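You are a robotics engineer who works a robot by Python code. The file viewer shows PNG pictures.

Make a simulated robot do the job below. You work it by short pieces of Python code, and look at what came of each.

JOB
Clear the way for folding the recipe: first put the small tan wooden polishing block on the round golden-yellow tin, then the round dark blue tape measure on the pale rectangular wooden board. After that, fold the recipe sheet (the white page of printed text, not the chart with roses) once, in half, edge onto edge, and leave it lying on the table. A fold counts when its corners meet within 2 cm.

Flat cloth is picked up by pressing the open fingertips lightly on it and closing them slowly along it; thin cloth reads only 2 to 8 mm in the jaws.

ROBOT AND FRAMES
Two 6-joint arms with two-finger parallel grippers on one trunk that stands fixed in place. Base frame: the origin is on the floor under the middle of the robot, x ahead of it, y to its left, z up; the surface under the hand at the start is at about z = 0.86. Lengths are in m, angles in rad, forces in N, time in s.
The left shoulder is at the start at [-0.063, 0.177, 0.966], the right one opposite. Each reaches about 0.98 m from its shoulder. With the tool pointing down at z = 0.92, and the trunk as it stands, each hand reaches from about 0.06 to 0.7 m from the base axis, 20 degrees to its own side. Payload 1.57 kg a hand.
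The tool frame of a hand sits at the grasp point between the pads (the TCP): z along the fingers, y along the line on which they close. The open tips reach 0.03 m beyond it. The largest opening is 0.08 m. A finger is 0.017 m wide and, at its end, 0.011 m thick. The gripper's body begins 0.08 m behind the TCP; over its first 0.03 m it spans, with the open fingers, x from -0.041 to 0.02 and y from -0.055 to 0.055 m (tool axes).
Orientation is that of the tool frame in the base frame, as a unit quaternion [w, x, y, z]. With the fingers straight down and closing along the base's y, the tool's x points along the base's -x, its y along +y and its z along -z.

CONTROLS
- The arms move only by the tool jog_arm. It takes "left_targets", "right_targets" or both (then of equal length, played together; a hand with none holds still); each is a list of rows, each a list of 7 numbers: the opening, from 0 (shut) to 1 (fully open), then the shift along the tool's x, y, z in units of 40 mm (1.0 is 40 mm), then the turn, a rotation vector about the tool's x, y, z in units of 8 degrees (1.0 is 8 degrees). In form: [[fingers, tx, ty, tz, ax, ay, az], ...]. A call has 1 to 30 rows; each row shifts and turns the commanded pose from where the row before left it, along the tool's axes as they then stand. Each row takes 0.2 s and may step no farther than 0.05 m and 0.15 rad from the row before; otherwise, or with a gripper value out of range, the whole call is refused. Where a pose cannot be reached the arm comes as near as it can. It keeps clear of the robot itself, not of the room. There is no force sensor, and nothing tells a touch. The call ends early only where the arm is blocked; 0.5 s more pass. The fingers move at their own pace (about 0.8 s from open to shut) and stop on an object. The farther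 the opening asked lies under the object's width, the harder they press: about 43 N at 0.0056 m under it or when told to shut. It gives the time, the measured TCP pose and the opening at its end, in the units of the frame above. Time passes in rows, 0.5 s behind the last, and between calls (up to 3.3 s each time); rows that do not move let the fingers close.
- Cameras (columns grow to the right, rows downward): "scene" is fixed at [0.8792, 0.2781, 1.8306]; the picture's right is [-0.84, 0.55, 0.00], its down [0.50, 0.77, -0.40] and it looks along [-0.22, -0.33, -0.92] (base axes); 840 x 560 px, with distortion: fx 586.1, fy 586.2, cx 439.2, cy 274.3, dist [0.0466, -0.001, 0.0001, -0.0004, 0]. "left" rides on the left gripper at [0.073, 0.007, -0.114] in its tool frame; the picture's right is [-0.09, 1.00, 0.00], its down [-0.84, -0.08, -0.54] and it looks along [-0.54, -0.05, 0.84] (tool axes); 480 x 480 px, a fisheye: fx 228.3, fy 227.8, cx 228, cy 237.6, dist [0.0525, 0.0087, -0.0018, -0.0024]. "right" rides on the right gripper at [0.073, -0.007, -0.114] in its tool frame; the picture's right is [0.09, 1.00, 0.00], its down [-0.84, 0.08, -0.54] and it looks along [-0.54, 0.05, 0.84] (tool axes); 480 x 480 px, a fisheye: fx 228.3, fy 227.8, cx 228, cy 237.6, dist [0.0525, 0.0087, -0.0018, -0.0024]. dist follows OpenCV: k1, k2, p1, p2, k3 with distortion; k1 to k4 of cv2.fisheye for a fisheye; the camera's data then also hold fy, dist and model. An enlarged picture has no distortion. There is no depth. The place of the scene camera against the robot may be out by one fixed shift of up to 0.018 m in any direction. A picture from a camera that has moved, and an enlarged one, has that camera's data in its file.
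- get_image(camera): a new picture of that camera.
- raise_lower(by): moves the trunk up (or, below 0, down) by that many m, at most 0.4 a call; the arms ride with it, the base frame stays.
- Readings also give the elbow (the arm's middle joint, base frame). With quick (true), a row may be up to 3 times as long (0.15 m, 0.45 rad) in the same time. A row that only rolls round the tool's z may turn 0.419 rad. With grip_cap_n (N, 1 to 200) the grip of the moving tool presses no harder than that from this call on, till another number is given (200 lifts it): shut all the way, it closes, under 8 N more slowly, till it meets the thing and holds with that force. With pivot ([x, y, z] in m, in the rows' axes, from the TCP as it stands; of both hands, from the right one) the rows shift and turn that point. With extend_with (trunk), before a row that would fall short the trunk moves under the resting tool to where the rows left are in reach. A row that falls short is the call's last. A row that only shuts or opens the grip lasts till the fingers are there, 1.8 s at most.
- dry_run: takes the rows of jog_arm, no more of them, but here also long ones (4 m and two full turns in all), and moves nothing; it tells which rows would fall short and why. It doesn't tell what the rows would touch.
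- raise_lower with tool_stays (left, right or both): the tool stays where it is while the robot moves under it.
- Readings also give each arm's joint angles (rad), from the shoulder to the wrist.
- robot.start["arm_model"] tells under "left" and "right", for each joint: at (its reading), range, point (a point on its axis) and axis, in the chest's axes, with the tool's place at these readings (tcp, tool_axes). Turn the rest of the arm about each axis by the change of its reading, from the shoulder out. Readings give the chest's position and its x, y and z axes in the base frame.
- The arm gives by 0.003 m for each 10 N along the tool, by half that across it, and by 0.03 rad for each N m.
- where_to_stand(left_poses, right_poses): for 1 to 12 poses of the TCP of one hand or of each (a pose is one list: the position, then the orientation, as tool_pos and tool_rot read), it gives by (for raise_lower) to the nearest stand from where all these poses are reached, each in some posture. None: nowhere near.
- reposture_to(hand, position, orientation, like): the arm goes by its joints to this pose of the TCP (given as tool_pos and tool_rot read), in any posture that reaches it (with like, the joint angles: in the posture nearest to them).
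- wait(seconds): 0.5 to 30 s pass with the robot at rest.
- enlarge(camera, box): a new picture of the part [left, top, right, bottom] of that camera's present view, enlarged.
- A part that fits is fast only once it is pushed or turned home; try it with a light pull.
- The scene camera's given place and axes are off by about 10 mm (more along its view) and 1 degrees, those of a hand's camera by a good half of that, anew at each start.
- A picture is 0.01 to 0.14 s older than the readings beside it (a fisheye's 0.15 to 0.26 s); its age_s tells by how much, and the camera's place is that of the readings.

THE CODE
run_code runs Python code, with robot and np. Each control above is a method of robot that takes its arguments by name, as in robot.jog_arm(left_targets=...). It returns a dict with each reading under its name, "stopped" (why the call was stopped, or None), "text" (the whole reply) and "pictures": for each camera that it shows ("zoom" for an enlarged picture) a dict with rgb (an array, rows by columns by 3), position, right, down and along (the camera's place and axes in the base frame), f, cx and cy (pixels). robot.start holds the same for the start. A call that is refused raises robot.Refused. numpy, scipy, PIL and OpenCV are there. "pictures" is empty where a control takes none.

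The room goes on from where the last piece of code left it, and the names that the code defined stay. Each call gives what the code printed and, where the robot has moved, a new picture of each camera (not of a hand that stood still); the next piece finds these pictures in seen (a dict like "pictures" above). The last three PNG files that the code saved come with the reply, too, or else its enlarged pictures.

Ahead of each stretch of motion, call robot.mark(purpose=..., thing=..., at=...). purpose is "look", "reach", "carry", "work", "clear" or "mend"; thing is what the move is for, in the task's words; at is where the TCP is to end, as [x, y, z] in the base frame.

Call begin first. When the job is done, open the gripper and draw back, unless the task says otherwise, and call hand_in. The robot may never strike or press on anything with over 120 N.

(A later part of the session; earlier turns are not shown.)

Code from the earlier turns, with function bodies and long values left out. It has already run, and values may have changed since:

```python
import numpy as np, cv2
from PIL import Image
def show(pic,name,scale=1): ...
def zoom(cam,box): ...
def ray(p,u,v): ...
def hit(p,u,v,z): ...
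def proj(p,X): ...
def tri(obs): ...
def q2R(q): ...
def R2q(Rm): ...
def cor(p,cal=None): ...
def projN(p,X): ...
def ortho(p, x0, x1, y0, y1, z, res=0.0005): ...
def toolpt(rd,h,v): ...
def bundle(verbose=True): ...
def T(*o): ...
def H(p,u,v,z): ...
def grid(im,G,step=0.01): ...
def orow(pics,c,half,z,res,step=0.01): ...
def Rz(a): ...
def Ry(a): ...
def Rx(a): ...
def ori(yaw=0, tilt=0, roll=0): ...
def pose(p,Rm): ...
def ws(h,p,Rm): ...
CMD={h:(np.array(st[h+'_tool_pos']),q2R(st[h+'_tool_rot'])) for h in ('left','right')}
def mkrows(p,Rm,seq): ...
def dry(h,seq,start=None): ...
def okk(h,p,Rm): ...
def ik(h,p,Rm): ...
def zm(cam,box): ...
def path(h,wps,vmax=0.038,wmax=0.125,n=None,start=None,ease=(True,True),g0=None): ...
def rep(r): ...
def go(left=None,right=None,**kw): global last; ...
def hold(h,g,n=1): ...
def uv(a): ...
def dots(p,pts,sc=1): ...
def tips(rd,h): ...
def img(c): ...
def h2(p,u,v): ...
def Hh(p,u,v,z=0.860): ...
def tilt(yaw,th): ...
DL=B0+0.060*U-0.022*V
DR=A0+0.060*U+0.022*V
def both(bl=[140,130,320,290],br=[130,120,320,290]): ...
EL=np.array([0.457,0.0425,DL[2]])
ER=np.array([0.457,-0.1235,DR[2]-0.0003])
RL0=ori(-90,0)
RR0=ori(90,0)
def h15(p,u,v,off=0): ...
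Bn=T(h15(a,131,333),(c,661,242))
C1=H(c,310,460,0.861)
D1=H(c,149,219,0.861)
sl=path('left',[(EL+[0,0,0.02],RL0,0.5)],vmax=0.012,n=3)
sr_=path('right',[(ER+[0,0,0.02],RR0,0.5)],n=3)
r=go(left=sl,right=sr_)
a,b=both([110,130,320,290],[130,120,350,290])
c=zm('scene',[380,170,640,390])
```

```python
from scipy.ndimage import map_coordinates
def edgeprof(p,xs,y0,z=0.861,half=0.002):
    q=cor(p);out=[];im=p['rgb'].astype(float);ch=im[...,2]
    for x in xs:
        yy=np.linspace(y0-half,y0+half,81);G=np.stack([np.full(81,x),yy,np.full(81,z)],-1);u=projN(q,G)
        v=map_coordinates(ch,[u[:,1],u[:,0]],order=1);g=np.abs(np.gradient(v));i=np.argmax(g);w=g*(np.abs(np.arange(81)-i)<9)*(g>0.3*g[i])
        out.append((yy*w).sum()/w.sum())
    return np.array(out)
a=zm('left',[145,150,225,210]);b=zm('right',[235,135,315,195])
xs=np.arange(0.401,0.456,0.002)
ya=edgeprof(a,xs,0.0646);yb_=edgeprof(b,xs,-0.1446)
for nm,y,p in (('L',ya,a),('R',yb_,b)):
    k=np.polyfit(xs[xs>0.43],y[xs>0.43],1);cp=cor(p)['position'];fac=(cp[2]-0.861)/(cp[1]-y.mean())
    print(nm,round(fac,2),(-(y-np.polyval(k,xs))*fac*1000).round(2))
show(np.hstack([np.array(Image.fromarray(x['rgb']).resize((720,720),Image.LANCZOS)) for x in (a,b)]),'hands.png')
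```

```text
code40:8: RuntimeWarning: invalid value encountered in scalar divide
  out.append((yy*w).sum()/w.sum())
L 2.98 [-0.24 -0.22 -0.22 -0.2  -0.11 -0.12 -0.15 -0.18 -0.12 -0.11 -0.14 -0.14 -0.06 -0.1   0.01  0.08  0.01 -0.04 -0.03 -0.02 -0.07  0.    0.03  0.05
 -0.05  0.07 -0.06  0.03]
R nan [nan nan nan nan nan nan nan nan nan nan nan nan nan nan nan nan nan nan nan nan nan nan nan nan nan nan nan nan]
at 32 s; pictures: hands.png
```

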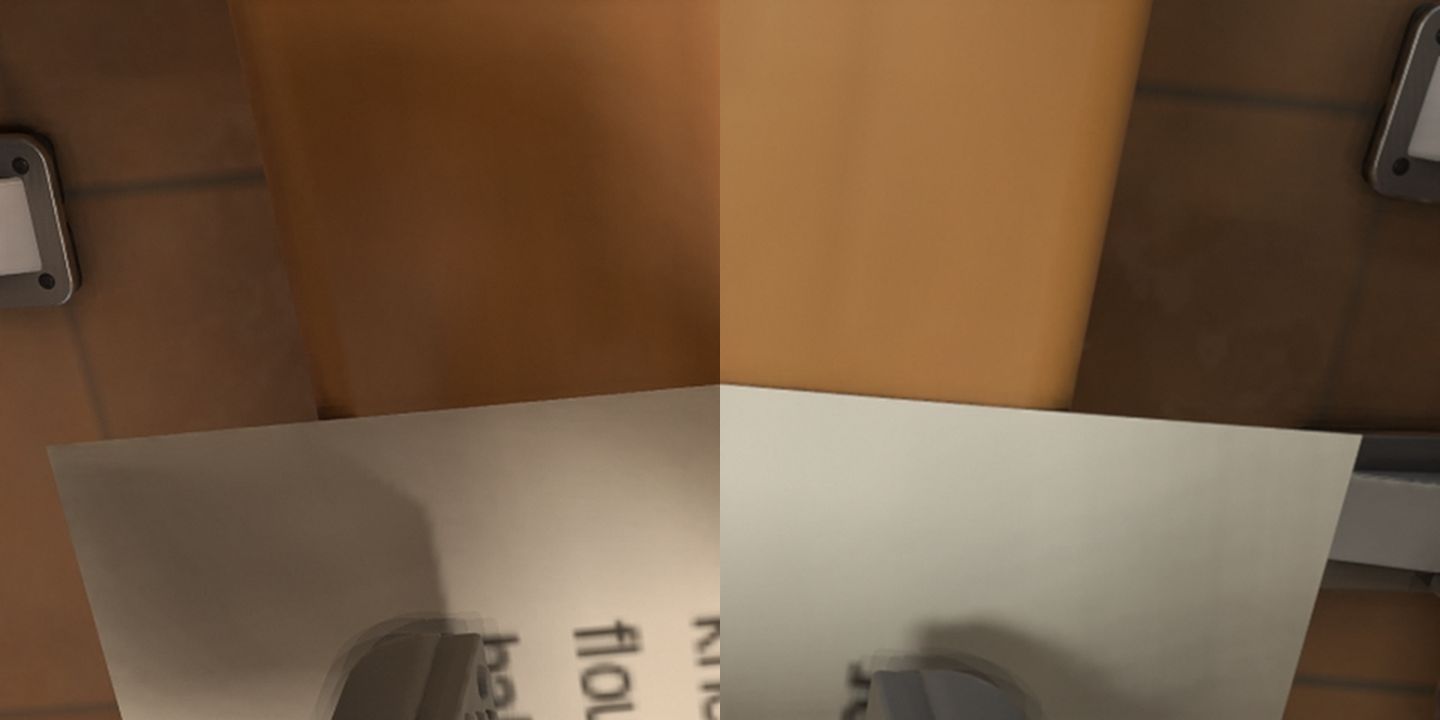

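```python
YC=-0.040
def Gpose(tx,tz,th,y=YC):
    Rm=tilt(90,th);return np.array([tx,y,tz])-0.03*Rm[:,2],Rm
def tipof(p,Rm): return np.asarray(p)+0.03*Rm[:,2]
wp=[(*Gpose(0.425,0.893,18,-0.100),0.5),(*Gpose(0.394,0.884,42,-0.062),0.5),(*Gpose(0.390,0.866,57,-0.043),0.5),(*Gpose(0.400,0.8620,60),0.5),(*Gpose(0.4175,0.8620,60),0.5)]
sr_=path('right',wp,vmax=0.02,wmax=0.11)
RP=ori(-80,43);tipP=np.array([0.687,0.025,0])
PP=tipP-(0.03*np.sin(np.radians(43))-0.0085*np.cos(np.radians(43)))*uv(-80);PP[2]=0.8868
sl=path('left',[(np.array([0.56,0.05,0.94]),ori(-85,21),0.25),(PP+[-0.006,0.002,0.02],RP,0.0),(PP,RP,0.0)],n=len(sr_))
print(len(sr_),PP,ik('left',PP,RP),robot.dry_run(left_targets=mkrows(*CMD['left'],sl),right_targets=mkrows(*CMD['right'],sr_))['text'])
for (p,Rm,g),l in zip(sr_,sl):
    n=Rm[:,1]*np.sign(Rm[0,1]);t=tipof(p,Rm)
    print('tip',t,'low pad',(t-0.02*n)[[0,2]],'low back',(t-0.031*n)[[0,2]],'up',(t+0.02*n)[[0,2]],' L',l[0])
print(ik('right',*wp[-1][:2]),ik('right',*wp[2][:2]))
```

```text
13 [0.6845 0.039  0.8868] [ 0.015  0.971  0.     1.564  0.765  1.345 -1.565  0.631] every row is in reach
tip [ 0.4527 -0.1209  0.8825] low pad [0.4327 0.8817] low back [0.4217 0.8813] up [0.4726 0.8833]  L [0.4646 0.0436 0.9139]
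tip [ 0.4443 -0.1154  0.8868] low pad [0.4244 0.8845] low back [0.4135 0.8833] up [0.4642 0.8891]  L [0.4801 0.0456 0.9218]
tip [ 0.4332 -0.1072  0.8912] low pad [0.4137 0.8868] low back [0.403  0.8843] up [0.4527 0.8957]  L [0.5025 0.0477 0.9306]
tip [ 0.4234 -0.0985  0.8931] low pad [0.4045 0.8866] low back [0.3941 0.883 ] up [0.4423 0.8997]  L [0.5252 0.0492 0.9366]
tip [ 0.4136 -0.0887  0.8925] low pad [0.3955 0.8839] low back [0.3855 0.8792] up [0.4317 0.901 ]  L [0.5483 0.0499 0.9396]
tip [ 0.4042 -0.0783  0.89  ] low pad [0.3872 0.8795] low back [0.3778 0.8738] up [0.4213 0.9005]  L [0.5725 0.0498 0.9396]
tip [ 0.397  -0.0682  0.8865] low pad [0.3812 0.8742] low back [0.3725 0.8675] up [0.4128 0.8988]  L [0.5975 0.0488 0.9369]
tip [ 0.393  -0.0591  0.8824] low pad [0.3786 0.8685] low back [0.3707 0.8609] up [0.4074 0.8963]  L [0.6222 0.0472 0.9322]
tip [ 0.3903 -0.0507  0.8749] low pad [0.3775 0.8595] low back [0.3705 0.851 ] up [0.4031 0.8903]  L [0.6463 0.0452 0.9253]
tip [ 0.3899 -0.0434  0.8665] low pad [0.3789 0.8498] low back [0.3728 0.8406] up [0.4009 0.8832]  L [0.6682 0.0427 0.9153]
tip [ 0.4026 -0.04    0.862 ] low pad [0.3926 0.8447] low back [0.3871 0.8352] up [0.4126 0.8793]  L [0.6797 0.0408 0.9049]
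tip [ 0.4125 -0.04    0.862 ] low pad [0.4025 0.8447] low back [0.397  0.8352] up [0.4225 0.8793]  L [0.6833 0.0396 0.893 ]
tip [ 0.4175 -0.04    0.862 ] low pad [0.4075 0.8447] low back [0.402  0.8352] up [0.4275 0.8793]  L [0.6845 0.039  0.8868]
[-0.488  0.118  0.     2.642 -0.89   0.599 -0.59   0.202] [-0.518  0.009  0.     2.584 -0.843  0.651 -0.617  0.186]
at 32 s; pictures: scene
```

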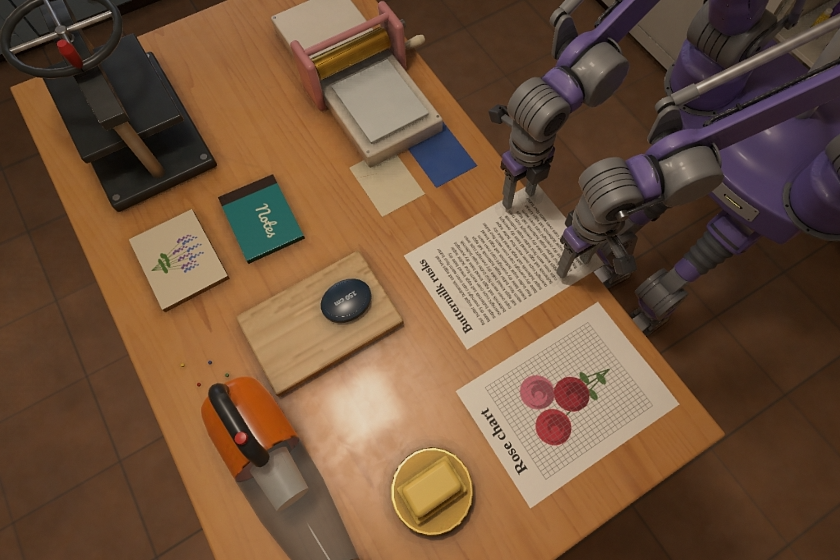

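```python
sr_=path('right',wp,n=16,vmax=0.02,wmax=0.11)
sl=path('left',[(np.array([0.56,0.05,0.94]),ori(-85,21),0.25),(PP+[-0.006,0.002,0.02],RP,0.0),(PP+[0,0,0.003],RP,0.0)],n=15)+[(PP,RP,0.0)]
robot.mark(purpose='reach',thing='recipe sheet',at=[float(v) for v in wp[-1][0]])
r=go(left=sl,right=sr_,grip_cap_n=30)
a,b=both([60,100,330,330],[120,120,320,300]);c=zm('scene',[380,170,640,390]);show(c,'s.png')
```

```text
left [0.6833 0.0377 0.888 ] err mm [-1.2 -1.3  1.2] rot deg [-0.12 -0.4   0.09] w 0.0
right [ 0.3917 -0.038   0.8773] err mm [0.2 2.  0.3] rot deg [0.28 0.27 0.16] w 0.0399
stopped: None clock 35.6 chest [-0.0936, -0.0002, 0.9715]
at 36 s; pictures: scene, right, left, hands.png, s.png
```

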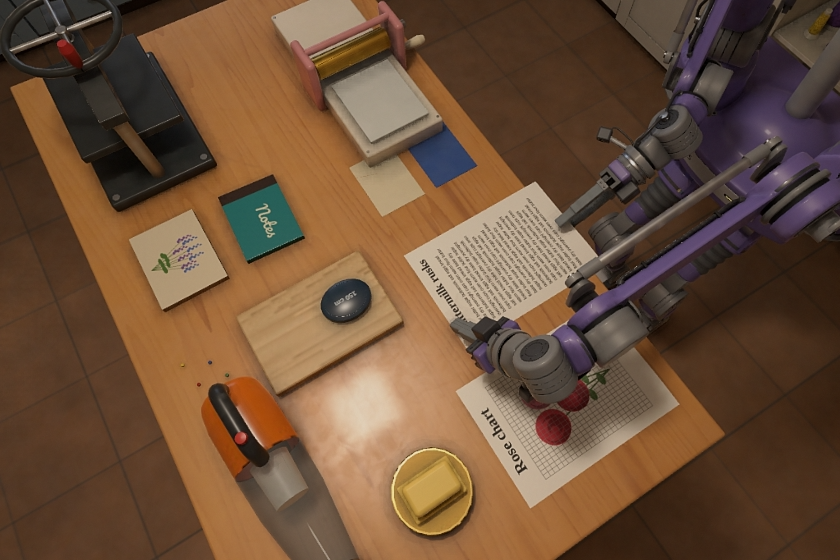

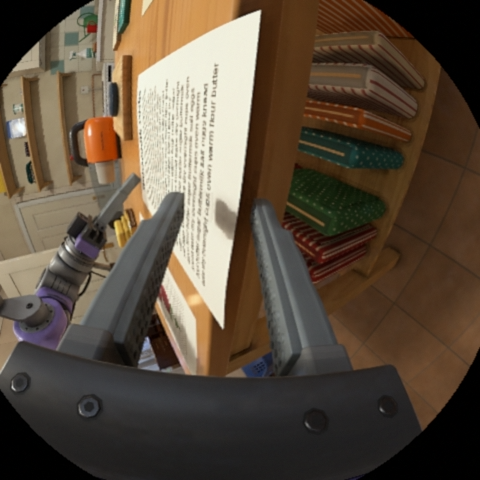

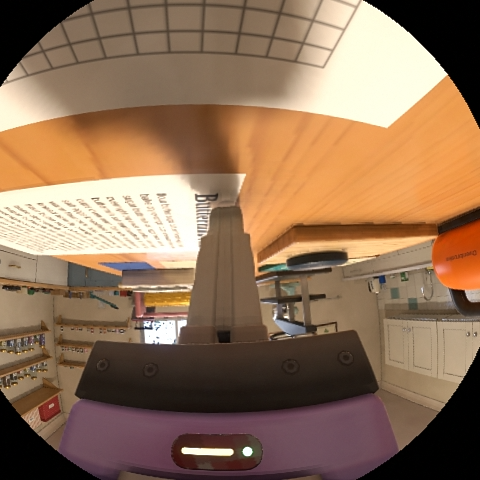

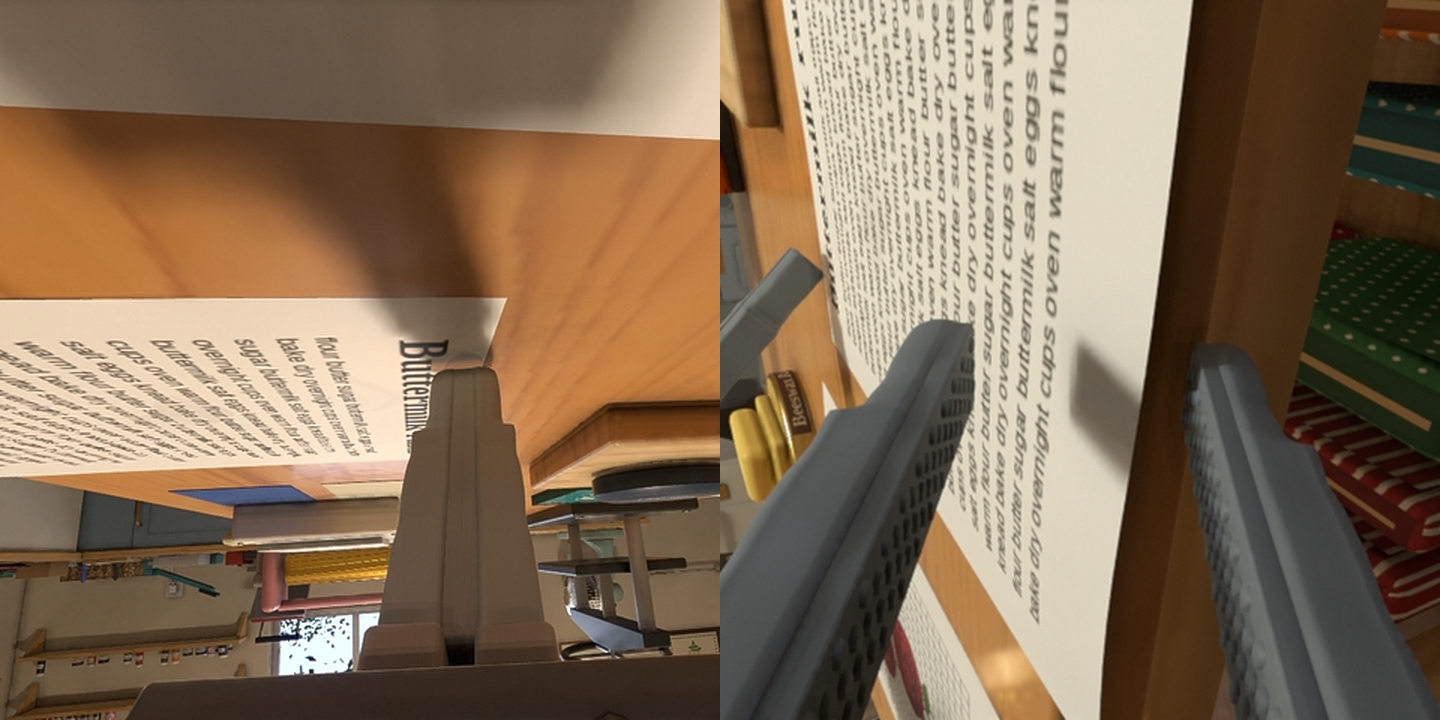

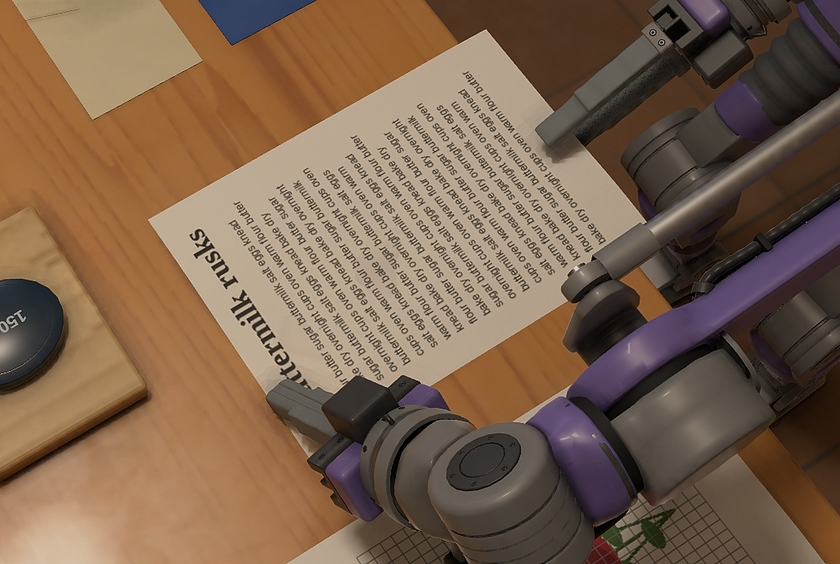

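```python
from scipy.optimize import minimize
def elastica(tx,tz,th,a0,Lg=0.06,Lf=0.262,xp=0.680,N=30):
    ds=Lf/N;t0=np.radians(th)-np.pi/2
    def xy(a): return tx+ds*np.cumsum(np.cos(a)),tz+ds*np.cumsum(np.sin(a))
    def E(a):
        d=np.diff(np.concatenate([[t0],a,[0]]));w=np.ones(N+1);w[0]=w[-1]=2
        x,z=xy(a);return (0.5*Lg**3*(w*d*d).sum()/ds+ds*(z-0.861).sum())*1e3
    cons=[{'type':'eq','fun':lambda a:np.array([xy(a)[0][-1]-xp,xy(a)[1][-1]-0.861])*100},{'type':'ineq','fun':lambda a:(xy(a)[1][:-1]-0.861)*100}]
    so=minimize(E,a0,constraints=cons,method='SLSQP',options={'maxiter':300})
    a=so.x;x,z=xy(a);d=np.diff(np.concatenate([[t0],a,[0]]))/ds;d[0]*=2
    return a,np.r_[tx,x],np.r_[tz,z],d,so.fun
TP=[(0.424,0.885,55),(0.438,0.92,42),(0.465,0.96,26),(0.505,0.995,10),(0.55,1.01,-3),(0.59,1.005,-8),(0.625,0.98,-6),(0.65,0.945,0),(0.664,0.91,2),(0.668,0.885,3),(0.67,0.87,3)]
im=np.full((520,900,3),255,np.uint8)
def px(x,z): return (int((x-0.38)*2500),int(500-(z-0.86)*2500))
a0=np.full(30,-0.05)
for tx,tz,th in TP:
    a0,x,z,d,e=elastica(tx,tz,th,a0)
    cv2.polylines(im,[np.array([px(*q) for q in zip(x,z)])],False,(0,0,200),1)
    p,Rm=Gpose(tx,tz,th);cv2.line(im,px(tx,tz),px(p[0],p[2]),(200,0,0),2)
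    print(tx,tz,th,'k tip',d[0].round(),'kmax',d.max().round(),'E',round(e,1),ik('right',p,Rm))
show(im,'a.png')
```

```text
0.424 0.885 55 k tip -4.0 kmax 14.0 E 1.2 [-0.47  -0.025  0.     2.414 -0.753  0.639 -0.708  0.229]
0.438 0.92 42 k tip -2.0 kmax 10.0 E 3.1 [-0.419 -0.124  0.     2.062 -0.468  0.778 -0.954  0.304]
0.465 0.96 26 k tip -2.0 kmax 10.0 E 6.5 [-0.347 -0.024  0.     1.763 -0.235  0.998 -1.154  0.414]
0.505 0.995 10 k tip -3.0 kmax 13.0 E 10.6 [-0.281  0.229  0.     1.504 -0.096  1.249 -1.274  0.53 ]
0.55 1.01 -3 k tip -6.0 kmax 18.0 E 13.4 [-0.235  0.582  0.     1.239 -0.025  1.465 -1.334  0.625]
0.59 1.005 -8 k tip -15.0 kmax 25.0 E 15.4 ('far', np.float64(0.015))
0.625 0.98 -6 k tip -27.0 kmax 35.0 E 18.3 ('far', np.float64(0.028))
0.65 0.945 0 k tip -39.0 kmax 46.0 E 23.4 ('far', np.float64(0.014))
0.664 0.91 2 k tip -46.0 kmax 56.0 E 28.7 ('far', np.float64(0.007))
0.668 0.885 3 k tip -49.0 kmax 62.0 E 32.7 [-0.198  1.084  0.     1.18  -0.043  1.362 -1.368  0.659]
0.67 0.87 3 k tip -133.0 kmax 57.0 E 41.1 [-0.197  1.063  0.     1.25  -0.042  1.362 -1.37   0.657]
at 36 s; pictures: a.png
```

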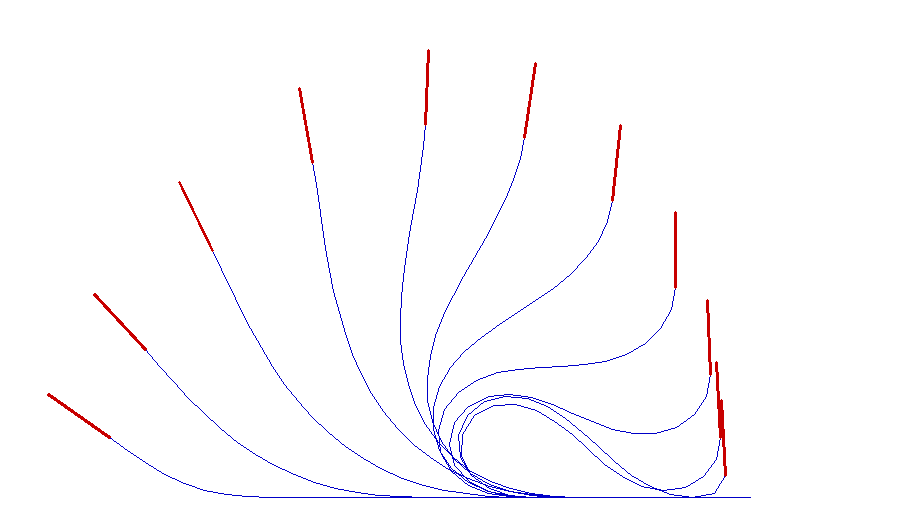

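```python
PP2=PP+[0,0,-0.001]
r=go(left=[(PP2,RP,0.0)]*2,right=hold('right',0.0,2),grip_cap_n=30)
a,b=both([60,100,330,330],[120,120,320,300])
print(r['right_width'])
```

```text
left [0.6828 0.0377 0.888 ] err mm [-1.7 -1.3  2.2] rot deg [-0.31 -0.23  0.11] w 0.0
right [ 0.3933 -0.0387  0.8811] err mm [1.8 1.3 4.1] rot deg [-0.25 -1.69  0.6 ] w 0.0019
stopped: None clock 38.0 chest [-0.093, -0.0013, 0.9704]
0.0019
at 38 s; pictures: scene, right, hands.png
```

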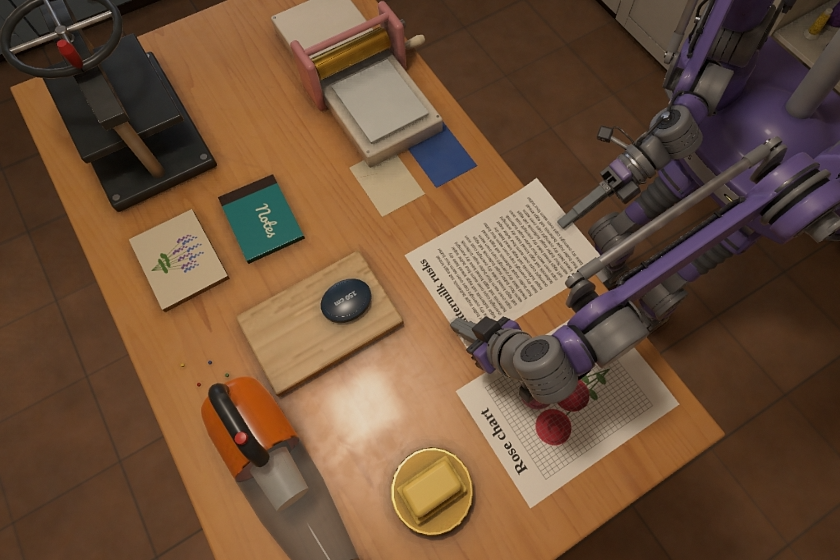

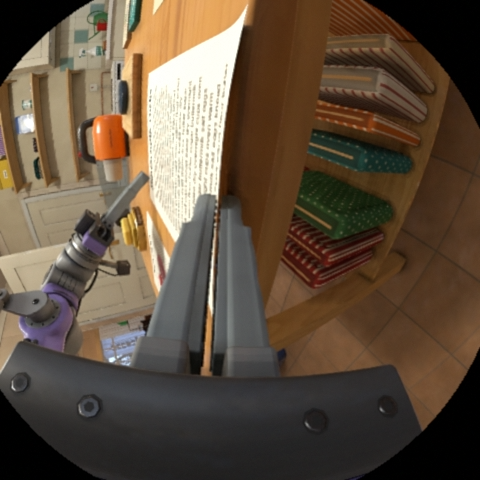

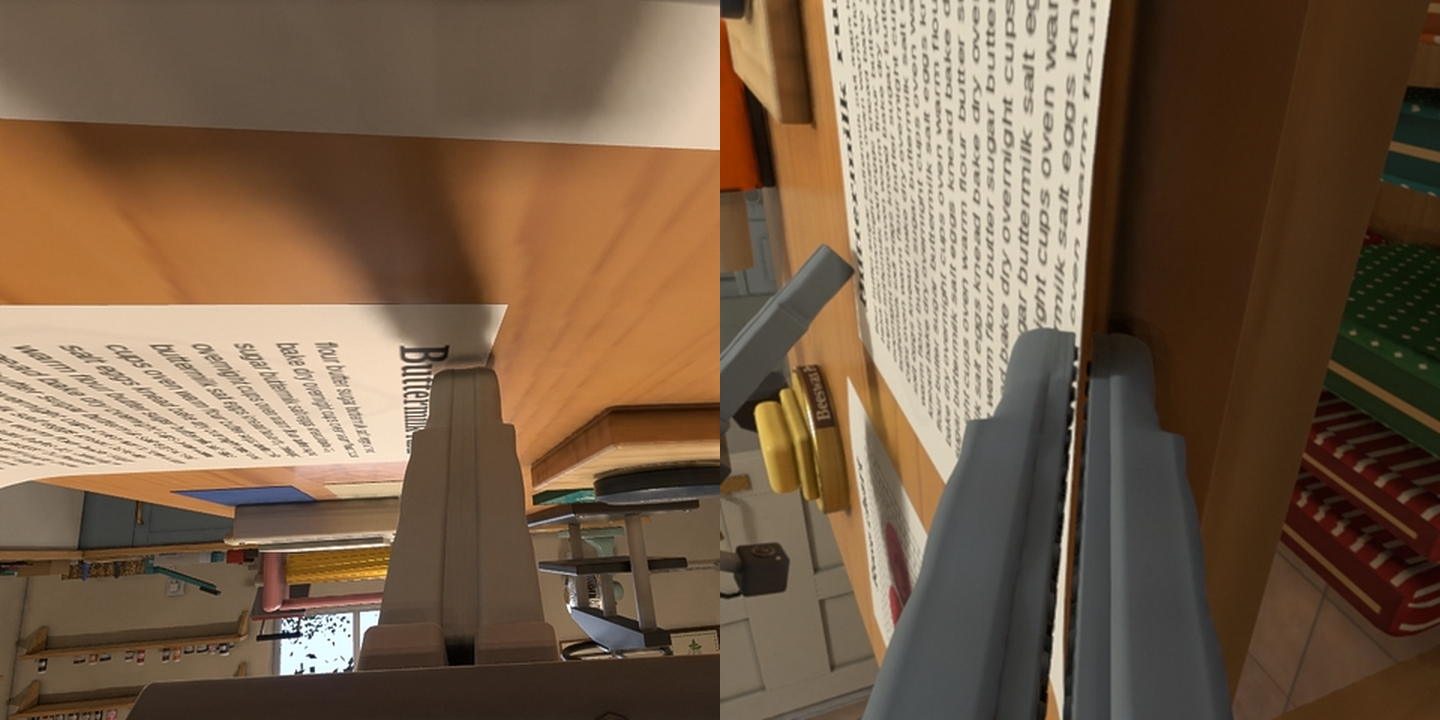

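```python
robot.mark(purpose='work',thing='recipe sheet',at=[0.665,-0.04,0.90])
s=path('right',[(*Gpose(0.427,0.885,55),0),(*Gpose(0.442,0.92,42),0),(*Gpose(0.469,0.96,26),0)],vmax=0.02,wmax=0.09)
r=go(right=s,left=hold('left',0,len(s)))
a=zm('left',[0,130,260,390]);b=zm('right',[60,20,380,380]);c=zm('scene',[380,150,640,390]);show(c,'s.png');show(a,'a.png',2);show(b,'b.png',2)
```

```text
left [0.6834 0.038  0.888 ] err mm [-1.1 -1.   2.2] rot deg [-0.31 -0.23  0.11] w 0.0
right [ 0.4554 -0.0393  0.9862] err mm [-0.4  0.7 -0.8] rot deg [-0.06 -0.09 -0.1 ] w 0.0019
stopped: None clock 40.4 chest [-0.0926, -0.0012, 0.9704]
at 40 s; pictures: scene, right, s.png, a.png, b.png
```

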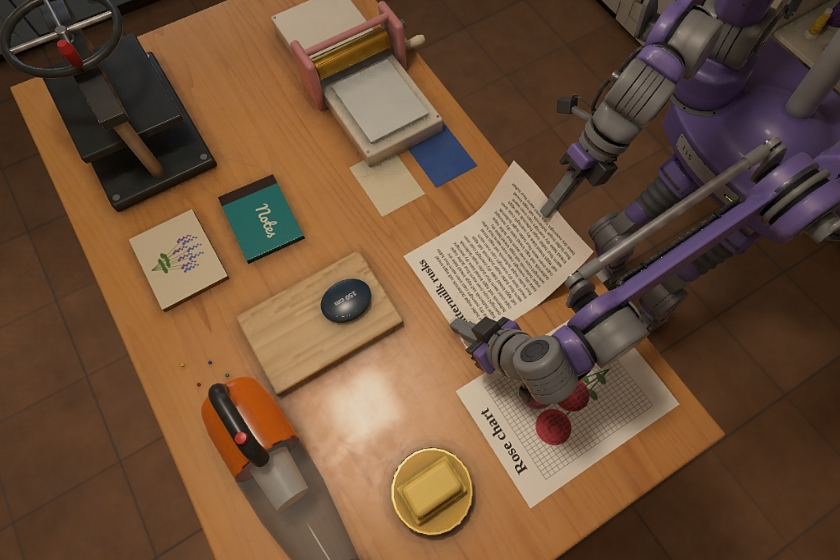

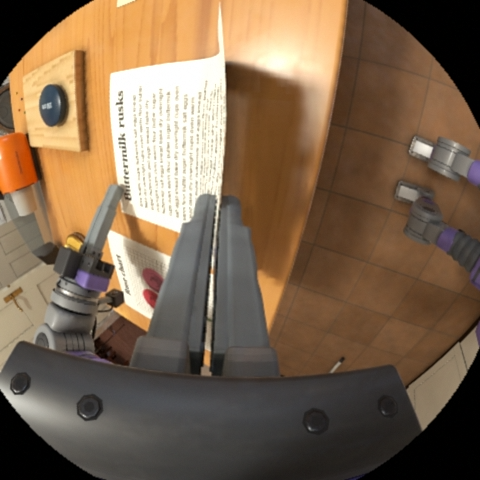

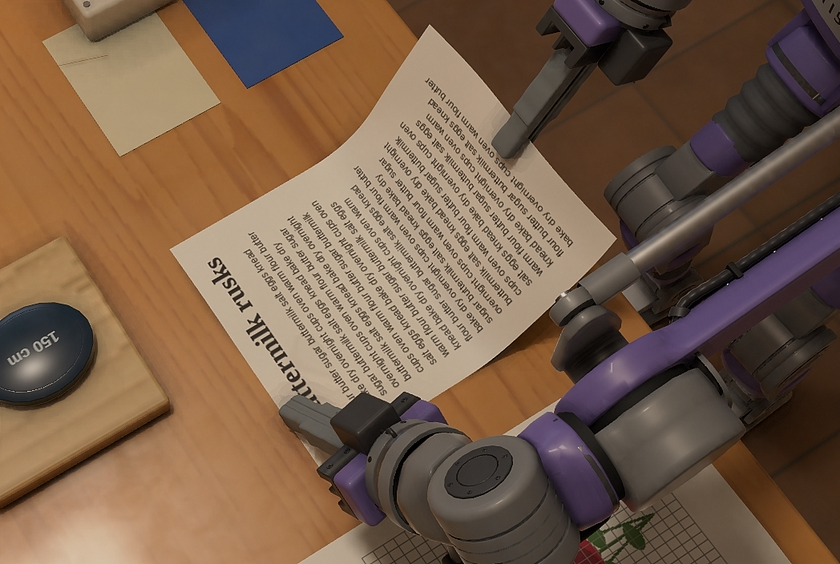

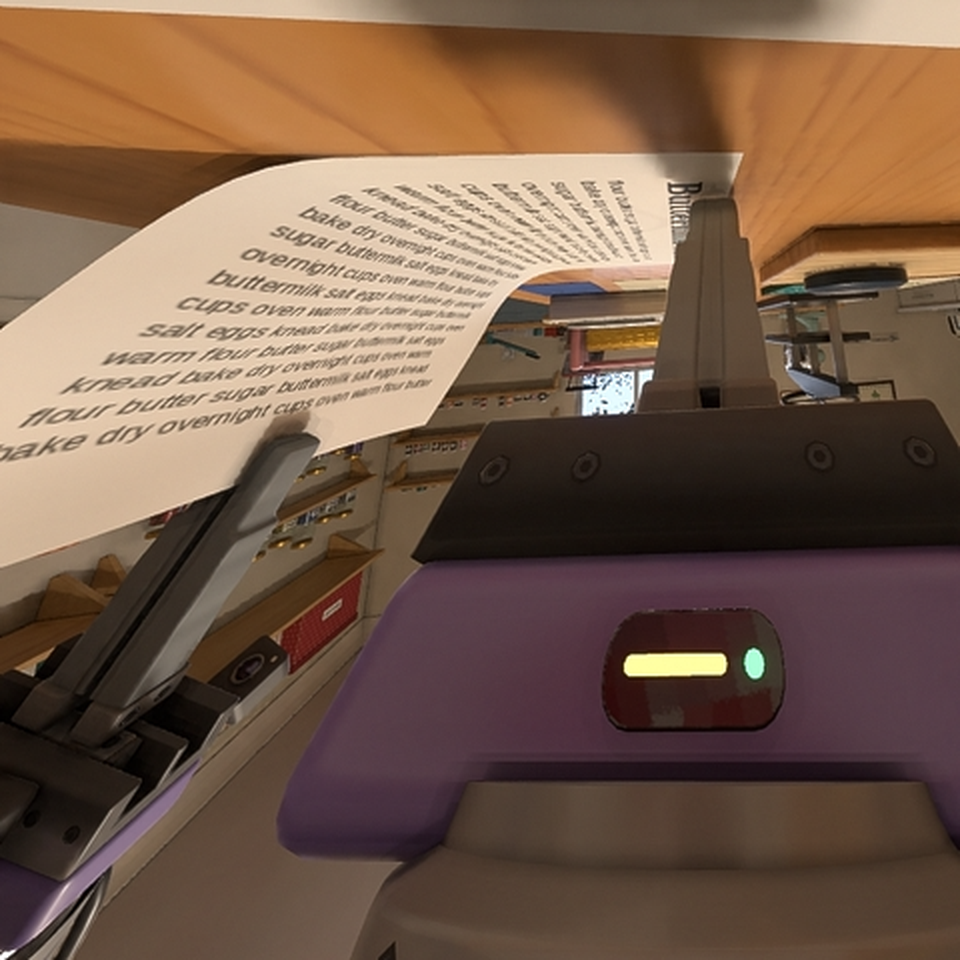

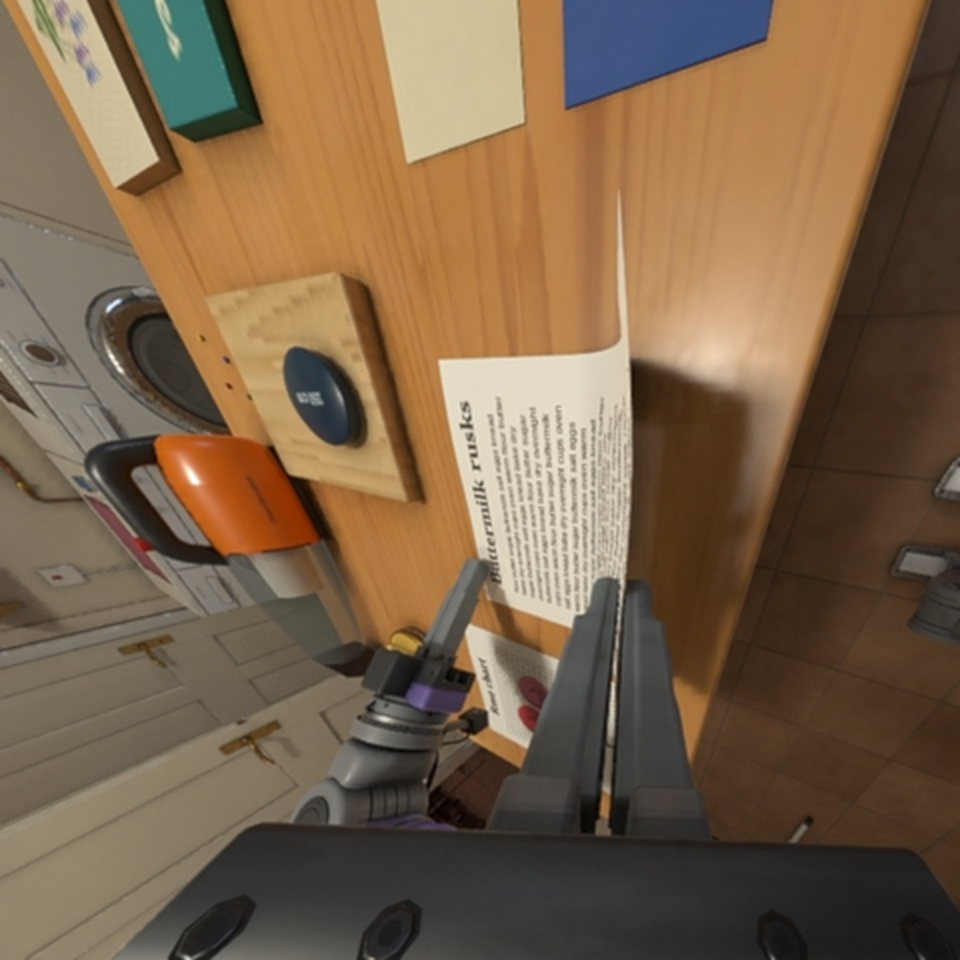

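```python
def sideview(p,y,x0=0.40,x1=0.73,z0=0.85,z1=1.05,res=0.0004):
    xs=np.arange(x0,x1,res);zs=np.arange(z1,z0,-res)
    G=np.stack([xs[None]+0*zs[:,None],np.full((len(zs),len(xs)),y),zs[:,None]+0*xs[None]],-1)
    u=projN(cor(p),G).astype(np.float32);im=cv2.remap(p['rgb'].astype(np.uint8),u[...,0],u[...,1],cv2.INTER_CUBIC)
    for x in np.arange(np.ceil(x0*50)/50,x1,0.02): j=int((x-x0)/res);cv2.line(im,(j,0),(j,8),(0,255,255));cv2.putText(im,'%.2f'%x,(j-14,20),0,0.35,(0,255,255))
    for z_ in np.arange(np.ceil(z0*50)/50,z1,0.02): i=int((z1-z_)/res);cv2.line(im,(0,i),(8,i),(0,255,255));cv2.putText(im,'%.2f'%z_,(10,i+4),0,0.35,(0,255,255))
    return im,(lambda x,z:(int((x-x0)/res),int((z1-z)/res)))
lf_=img('left');im,f=sideview(lf_,0.0646)
t=tipof(np.array(r['right_tool_pos']),q2R(r['right_tool_rot']));print(t)
for Lg,col in ((0.03,(255,0,0)),(0.06,(0,255,0))):
    a0,x,z,d,e=elastica(t[0],t[2],26,np.linspace(-1.1,0,30),Lg=Lg)
    for q in zip(x,z): cv2.circle(im,f(*q),1,col,-1)
show(im,'a.png',1.4)
print('A',T((c,430,25),h2(b,619,190)));print('B ray',[hit(cor(c),616,238,zz) for zz in (0.96,0.97,0.98)])
print('D',H(c,170,249,0.861),'C',H(*h2(a,743,154),0.861))
```

```text
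[ 0.4686 -0.0394  0.9593]
A (array([ 0.4663, -0.1428,  0.9815]), [0.0012, 0.0012])
B ray [array([0.4476, 0.058 , 0.96  ]), array([0.4526, 0.0606, 0.97  ]), array([0.4577, 0.0632, 0.98  ])]
D [ 0.6943 -0.1428  0.861 ] C [0.6927 0.0684 0.861 ]
at 40 s; pictures: a.png
```

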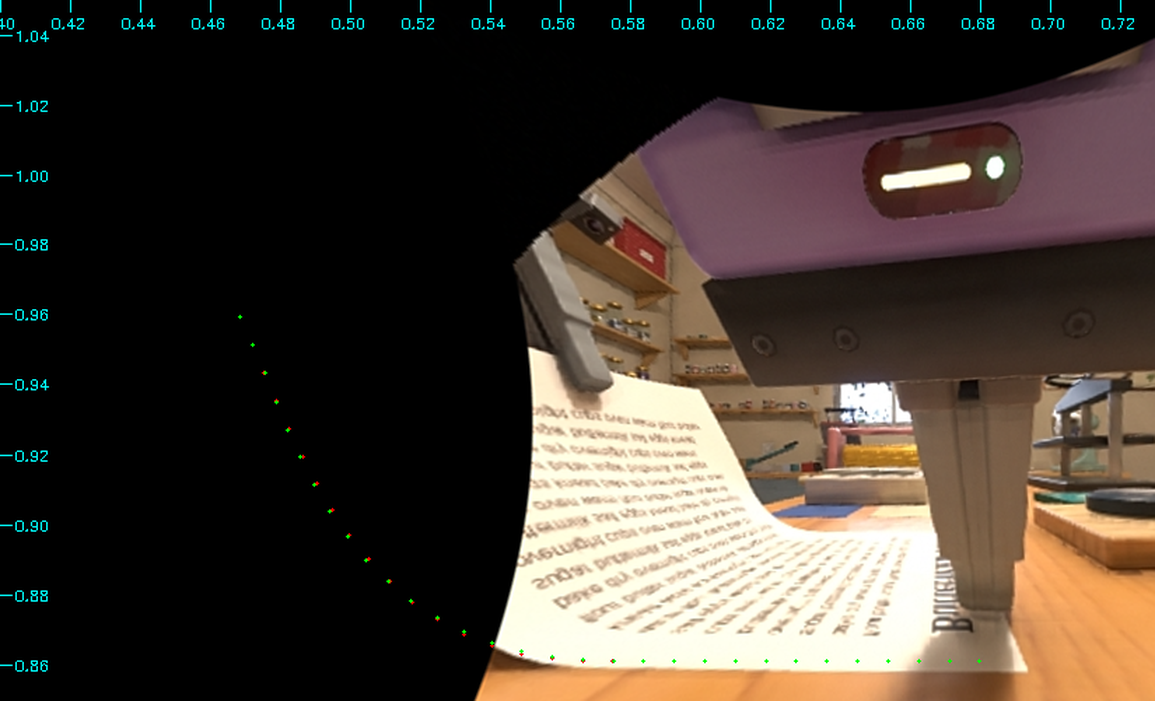

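```python
def thmin(tx,tz,dmax=0.648,y=YC):
    for th in np.arange(-30,40,0.5):
        k=ik('right',*Gpose(tx,tz,th,y))
        if not isinstance(k,tuple) and k[-1]<=dmax: return th
TP=[(0.505,0.99),(0.55,1.0),(0.585,0.992),(0.615,0.972),(0.635,0.945),(0.648,0.92),(0.655,0.90),(0.66,0.885)]
for Lg in (0.05,0.09):
    im=np.full((450,900,3),255,np.uint8);a0=np.linspace(-1.1,0,30)
    def px(x,z): return (int((x-0.40)*2500),int(440-(z-0.86)*2500))
    for tx,tz in TP:
        th=max(thmin(tx,tz),10 if tx<0.52 else -5)
        a0,x,z,d,e=elastica(tx,tz,th,a0,Lg=Lg)
        ex=(elastica(tx+0.001,tz,th,a0,Lg=Lg)[-1]-elastica(tx-0.001,tz,th,a0,Lg=Lg)[-1])/2;ez=(elastica(tx,tz+0.001,th,a0,Lg=Lg)[-1]-elastica(tx,tz-0.001,th,a0,Lg=Lg)[-1])/2
        cv2.polylines(im,[np.array([px(*q) for q in zip(x,z)])],False,(0,0,200),1)
        print(Lg,tx,tz,th,'k tip',d[0].round(),'kmax',d.max().round(),'Fx',round(ex,3),'N',round(0.277-ez,3),'mu',round(ex/(0.277-ez),2))
    show(im,'e%d.png'%(Lg*100))
im,f=sideview(a,0.0665);show(im,'a.png',1.4)
```

```text
0.05 0.505 0.99 10 k tip -4.0 kmax 15.0 Fx 0.006 N 0.157 mu 0.04
0.05 0.55 1.0 -5 k tip -8.0 kmax 21.0 Fx 0.038 N 0.187 mu 0.2
0.05 0.585 0.992 -3.5 k tip -20.0 kmax 30.0 Fx 0.056 N 0.234 mu 0.24
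0.05 0.615 0.972 1.5 k tip -32.0 kmax 41.0 Fx 0.053 N 0.286 mu 0.18
0.05 0.635 0.945 3.0 k tip -40.0 kmax 51.0 Fx 0.032 N 0.327 mu 0.1
0.05 0.648 0.92 4.0 k tip -45.0 kmax 58.0 Fx 0.003 N 0.35 mu 0.01
0.05 0.655 0.9 4.0 k tip -47.0 kmax 63.0 Fx -0.025 N 0.359 mu -0.07
0.05 0.66 0.885 4.0 k tip -48.0 kmax 67.0 Fx -0.044 N 0.357 mu -0.12
0.09 0.505 0.99 10 k tip -6.0 kmax 14.0 Fx 0.16 N 0.297 mu 0.54
0.09 0.55 1.0 -5 k tip -11.0 kmax 19.0 Fx 0.188 N 0.389 mu 0.48
0.09 0.585 0.992 -3.5 k tip -22.0 kmax 27.0 Fx 0.216 N 0.56 mu 0.39
0.09 0.615 0.972 1.5 k tip -34.0 kmax 36.0 Fx 0.17 N 0.763 mu 0.22
0.09 0.635 0.945 3.0 k tip -43.0 kmax 45.0 Fx 0.052 N 0.93 mu 0.06
0.09 0.648 0.92 4.0 k tip -50.0 kmax 52.0 Fx -0.092 N 1.023 mu -0.09
0.09 0.655 0.9 4.0 k tip -53.0 kmax 57.0 Fx -0.223 N 1.059 mu -0.21
0.09 0.66 0.885 4.0 k tip -55.0 kmax 60.0 Fx -0.323 N 1.052 mu -0.31
at 40 s; pictures: e5.png, e9.png, a.png
```

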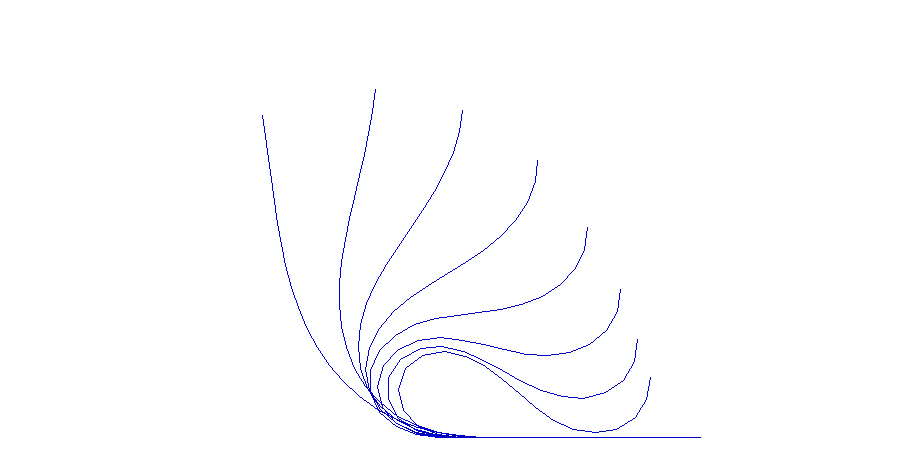

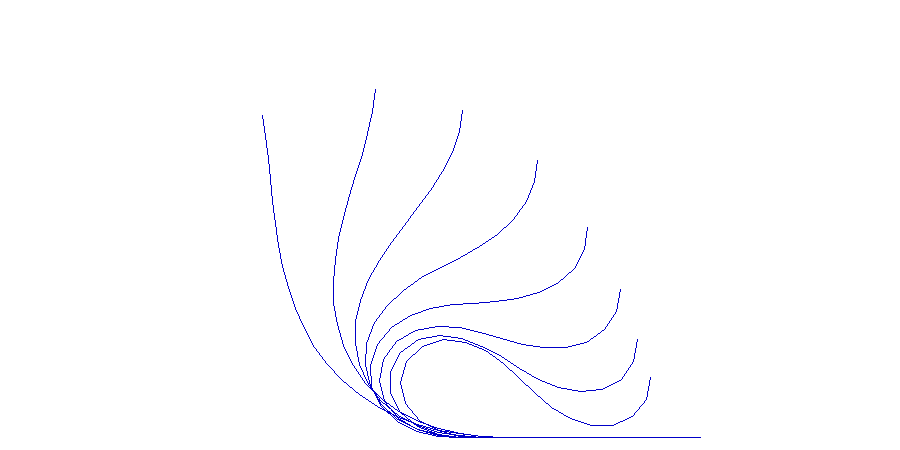

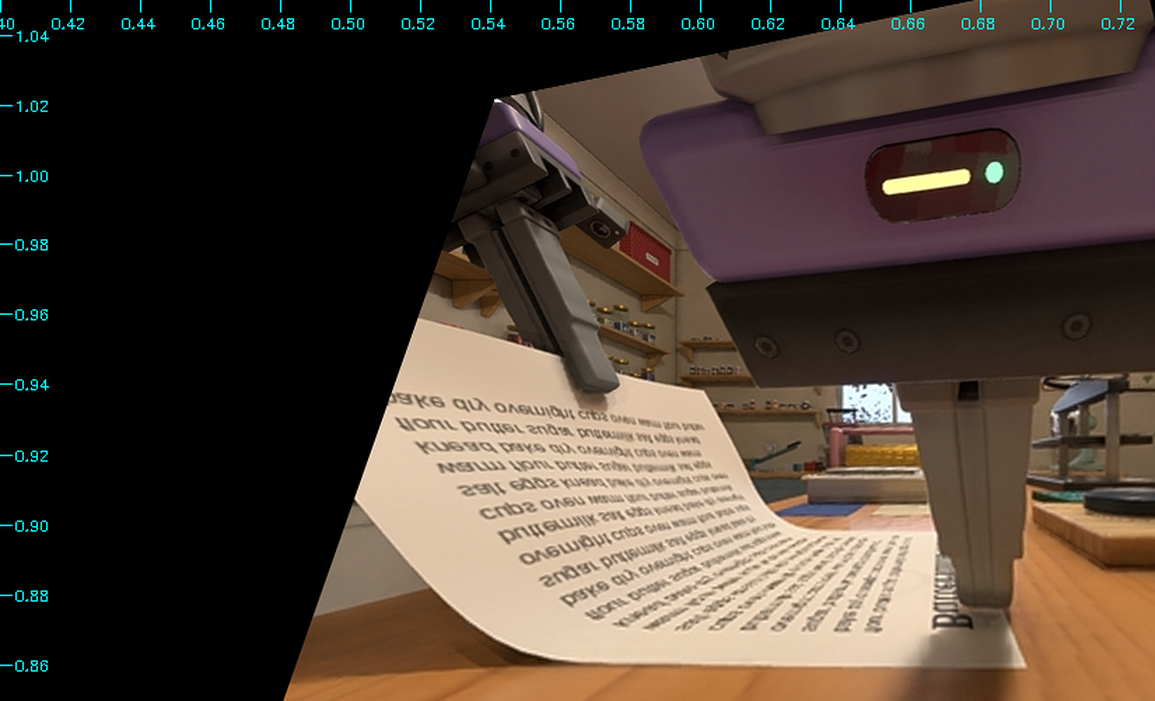

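```python
s=path('right',[(*Gpose(0.508,0.985,11),0),(*Gpose(0.55,0.993,0),0),(*Gpose(0.585,0.985,-2),0),(*Gpose(0.615,0.965,1.5),0),(*Gpose(0.638,0.932,3.5),0)],vmax=0.02,wmax=0.09)
print(len(s),dry('right',s)['text'])
r=go(right=s,left=hold('left',0,len(s)))
a=zm('left',[0,130,260,390]);b=zm('right',[60,20,380,380]);c=zm('scene',[360,170,620,400]);show(c,'s.png');show(sideview(a,0.0665,x0=0.48,z1=1.0,res=0.00025)[0],'a.png');show(b,'b.png',2)
```

```text
14 every row is in reach
left [0.6835 0.038  0.888 ] err mm [-1.  -1.   2.2] rot deg [-0.31 -0.23  0.11] w 0.0
right [ 0.6362 -0.0395  0.9612] err mm [ 0.   0.5 -0.7] rot deg [0.32 0.09 0.09] w 0.0019
stopped: None clock 43.6 chest [-0.0925, -0.0012, 0.9704]
at 44 s; pictures: scene, right, s.png, a.png, b.png
```

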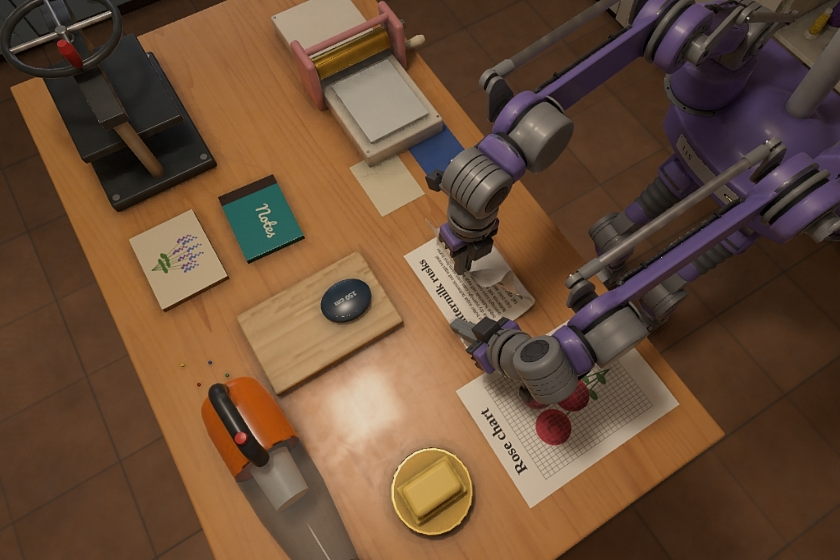

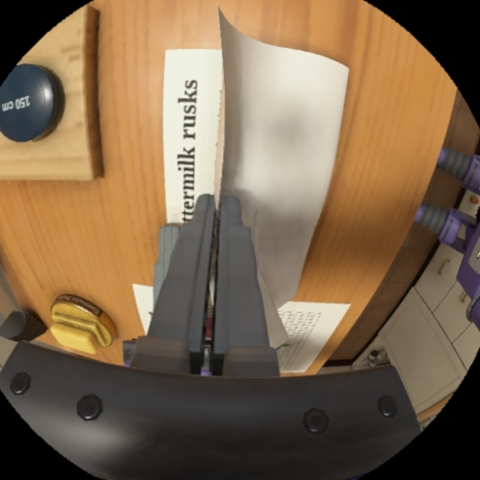

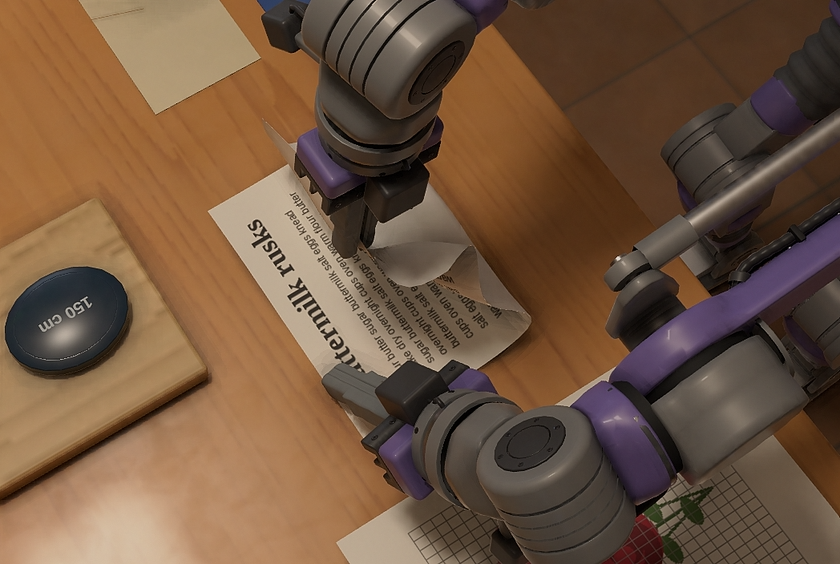

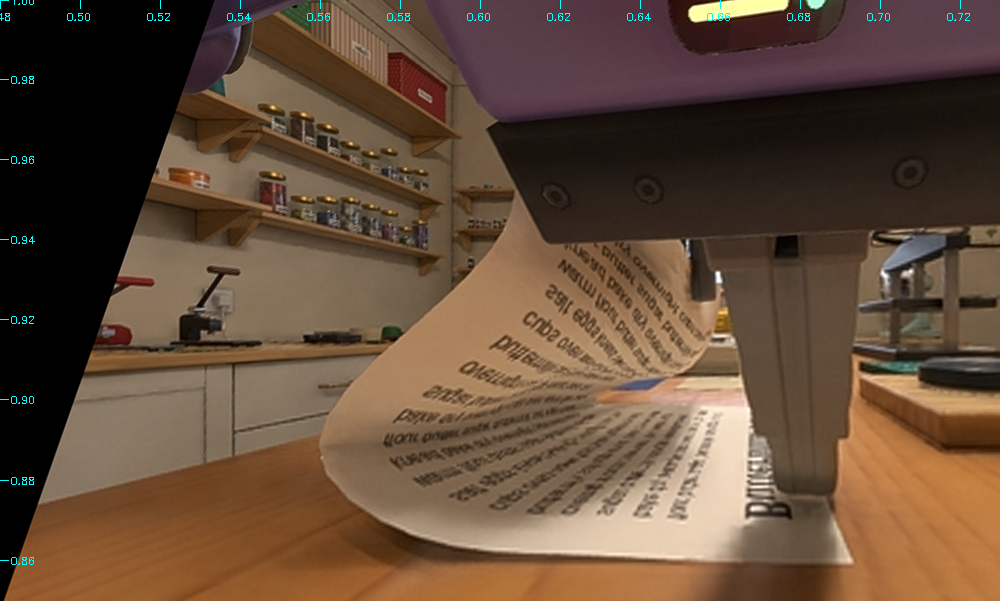

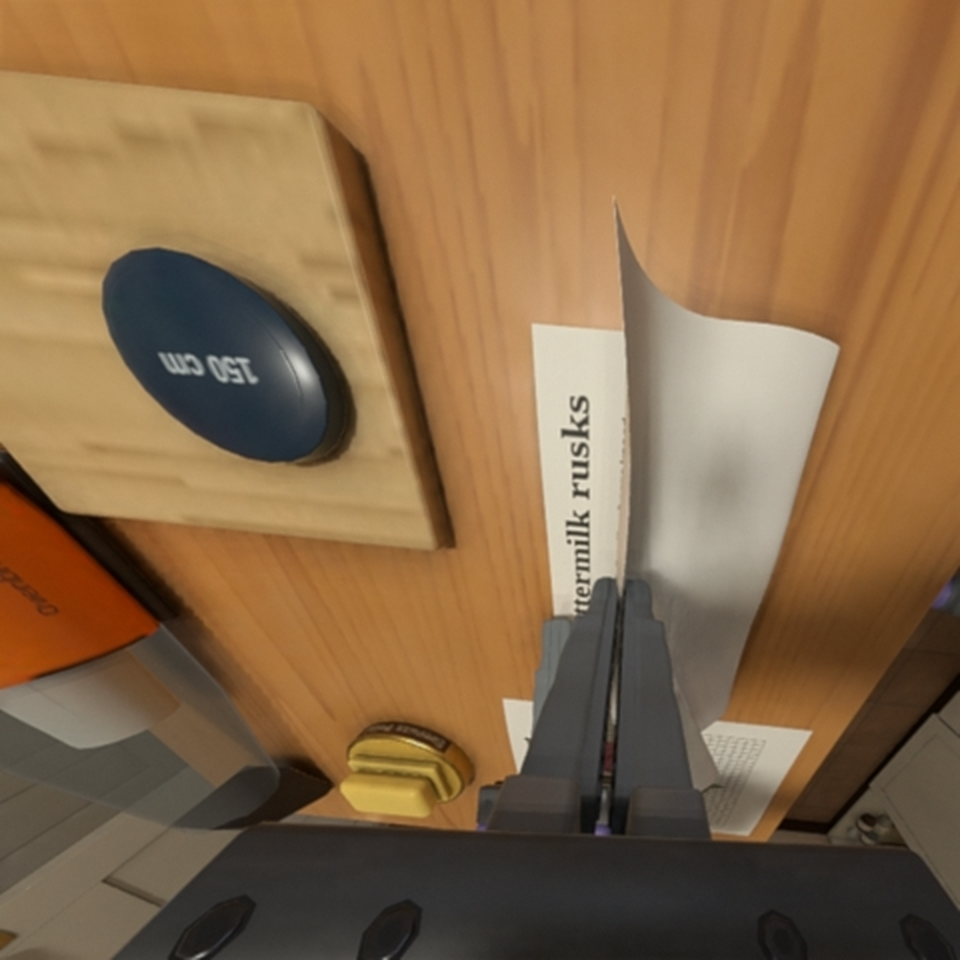

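```python
c2=zm('scene',[440,230,550,340]);show(c2,'s.png')
b2=zm('right',[215,220,335,380]);show(b2,'b.png',2)
a2=zm('left',[60,160,240,400]);show(a2,'a.png',2)
```

```text
at 44 s; pictures: s.png, b.png, a.png
```

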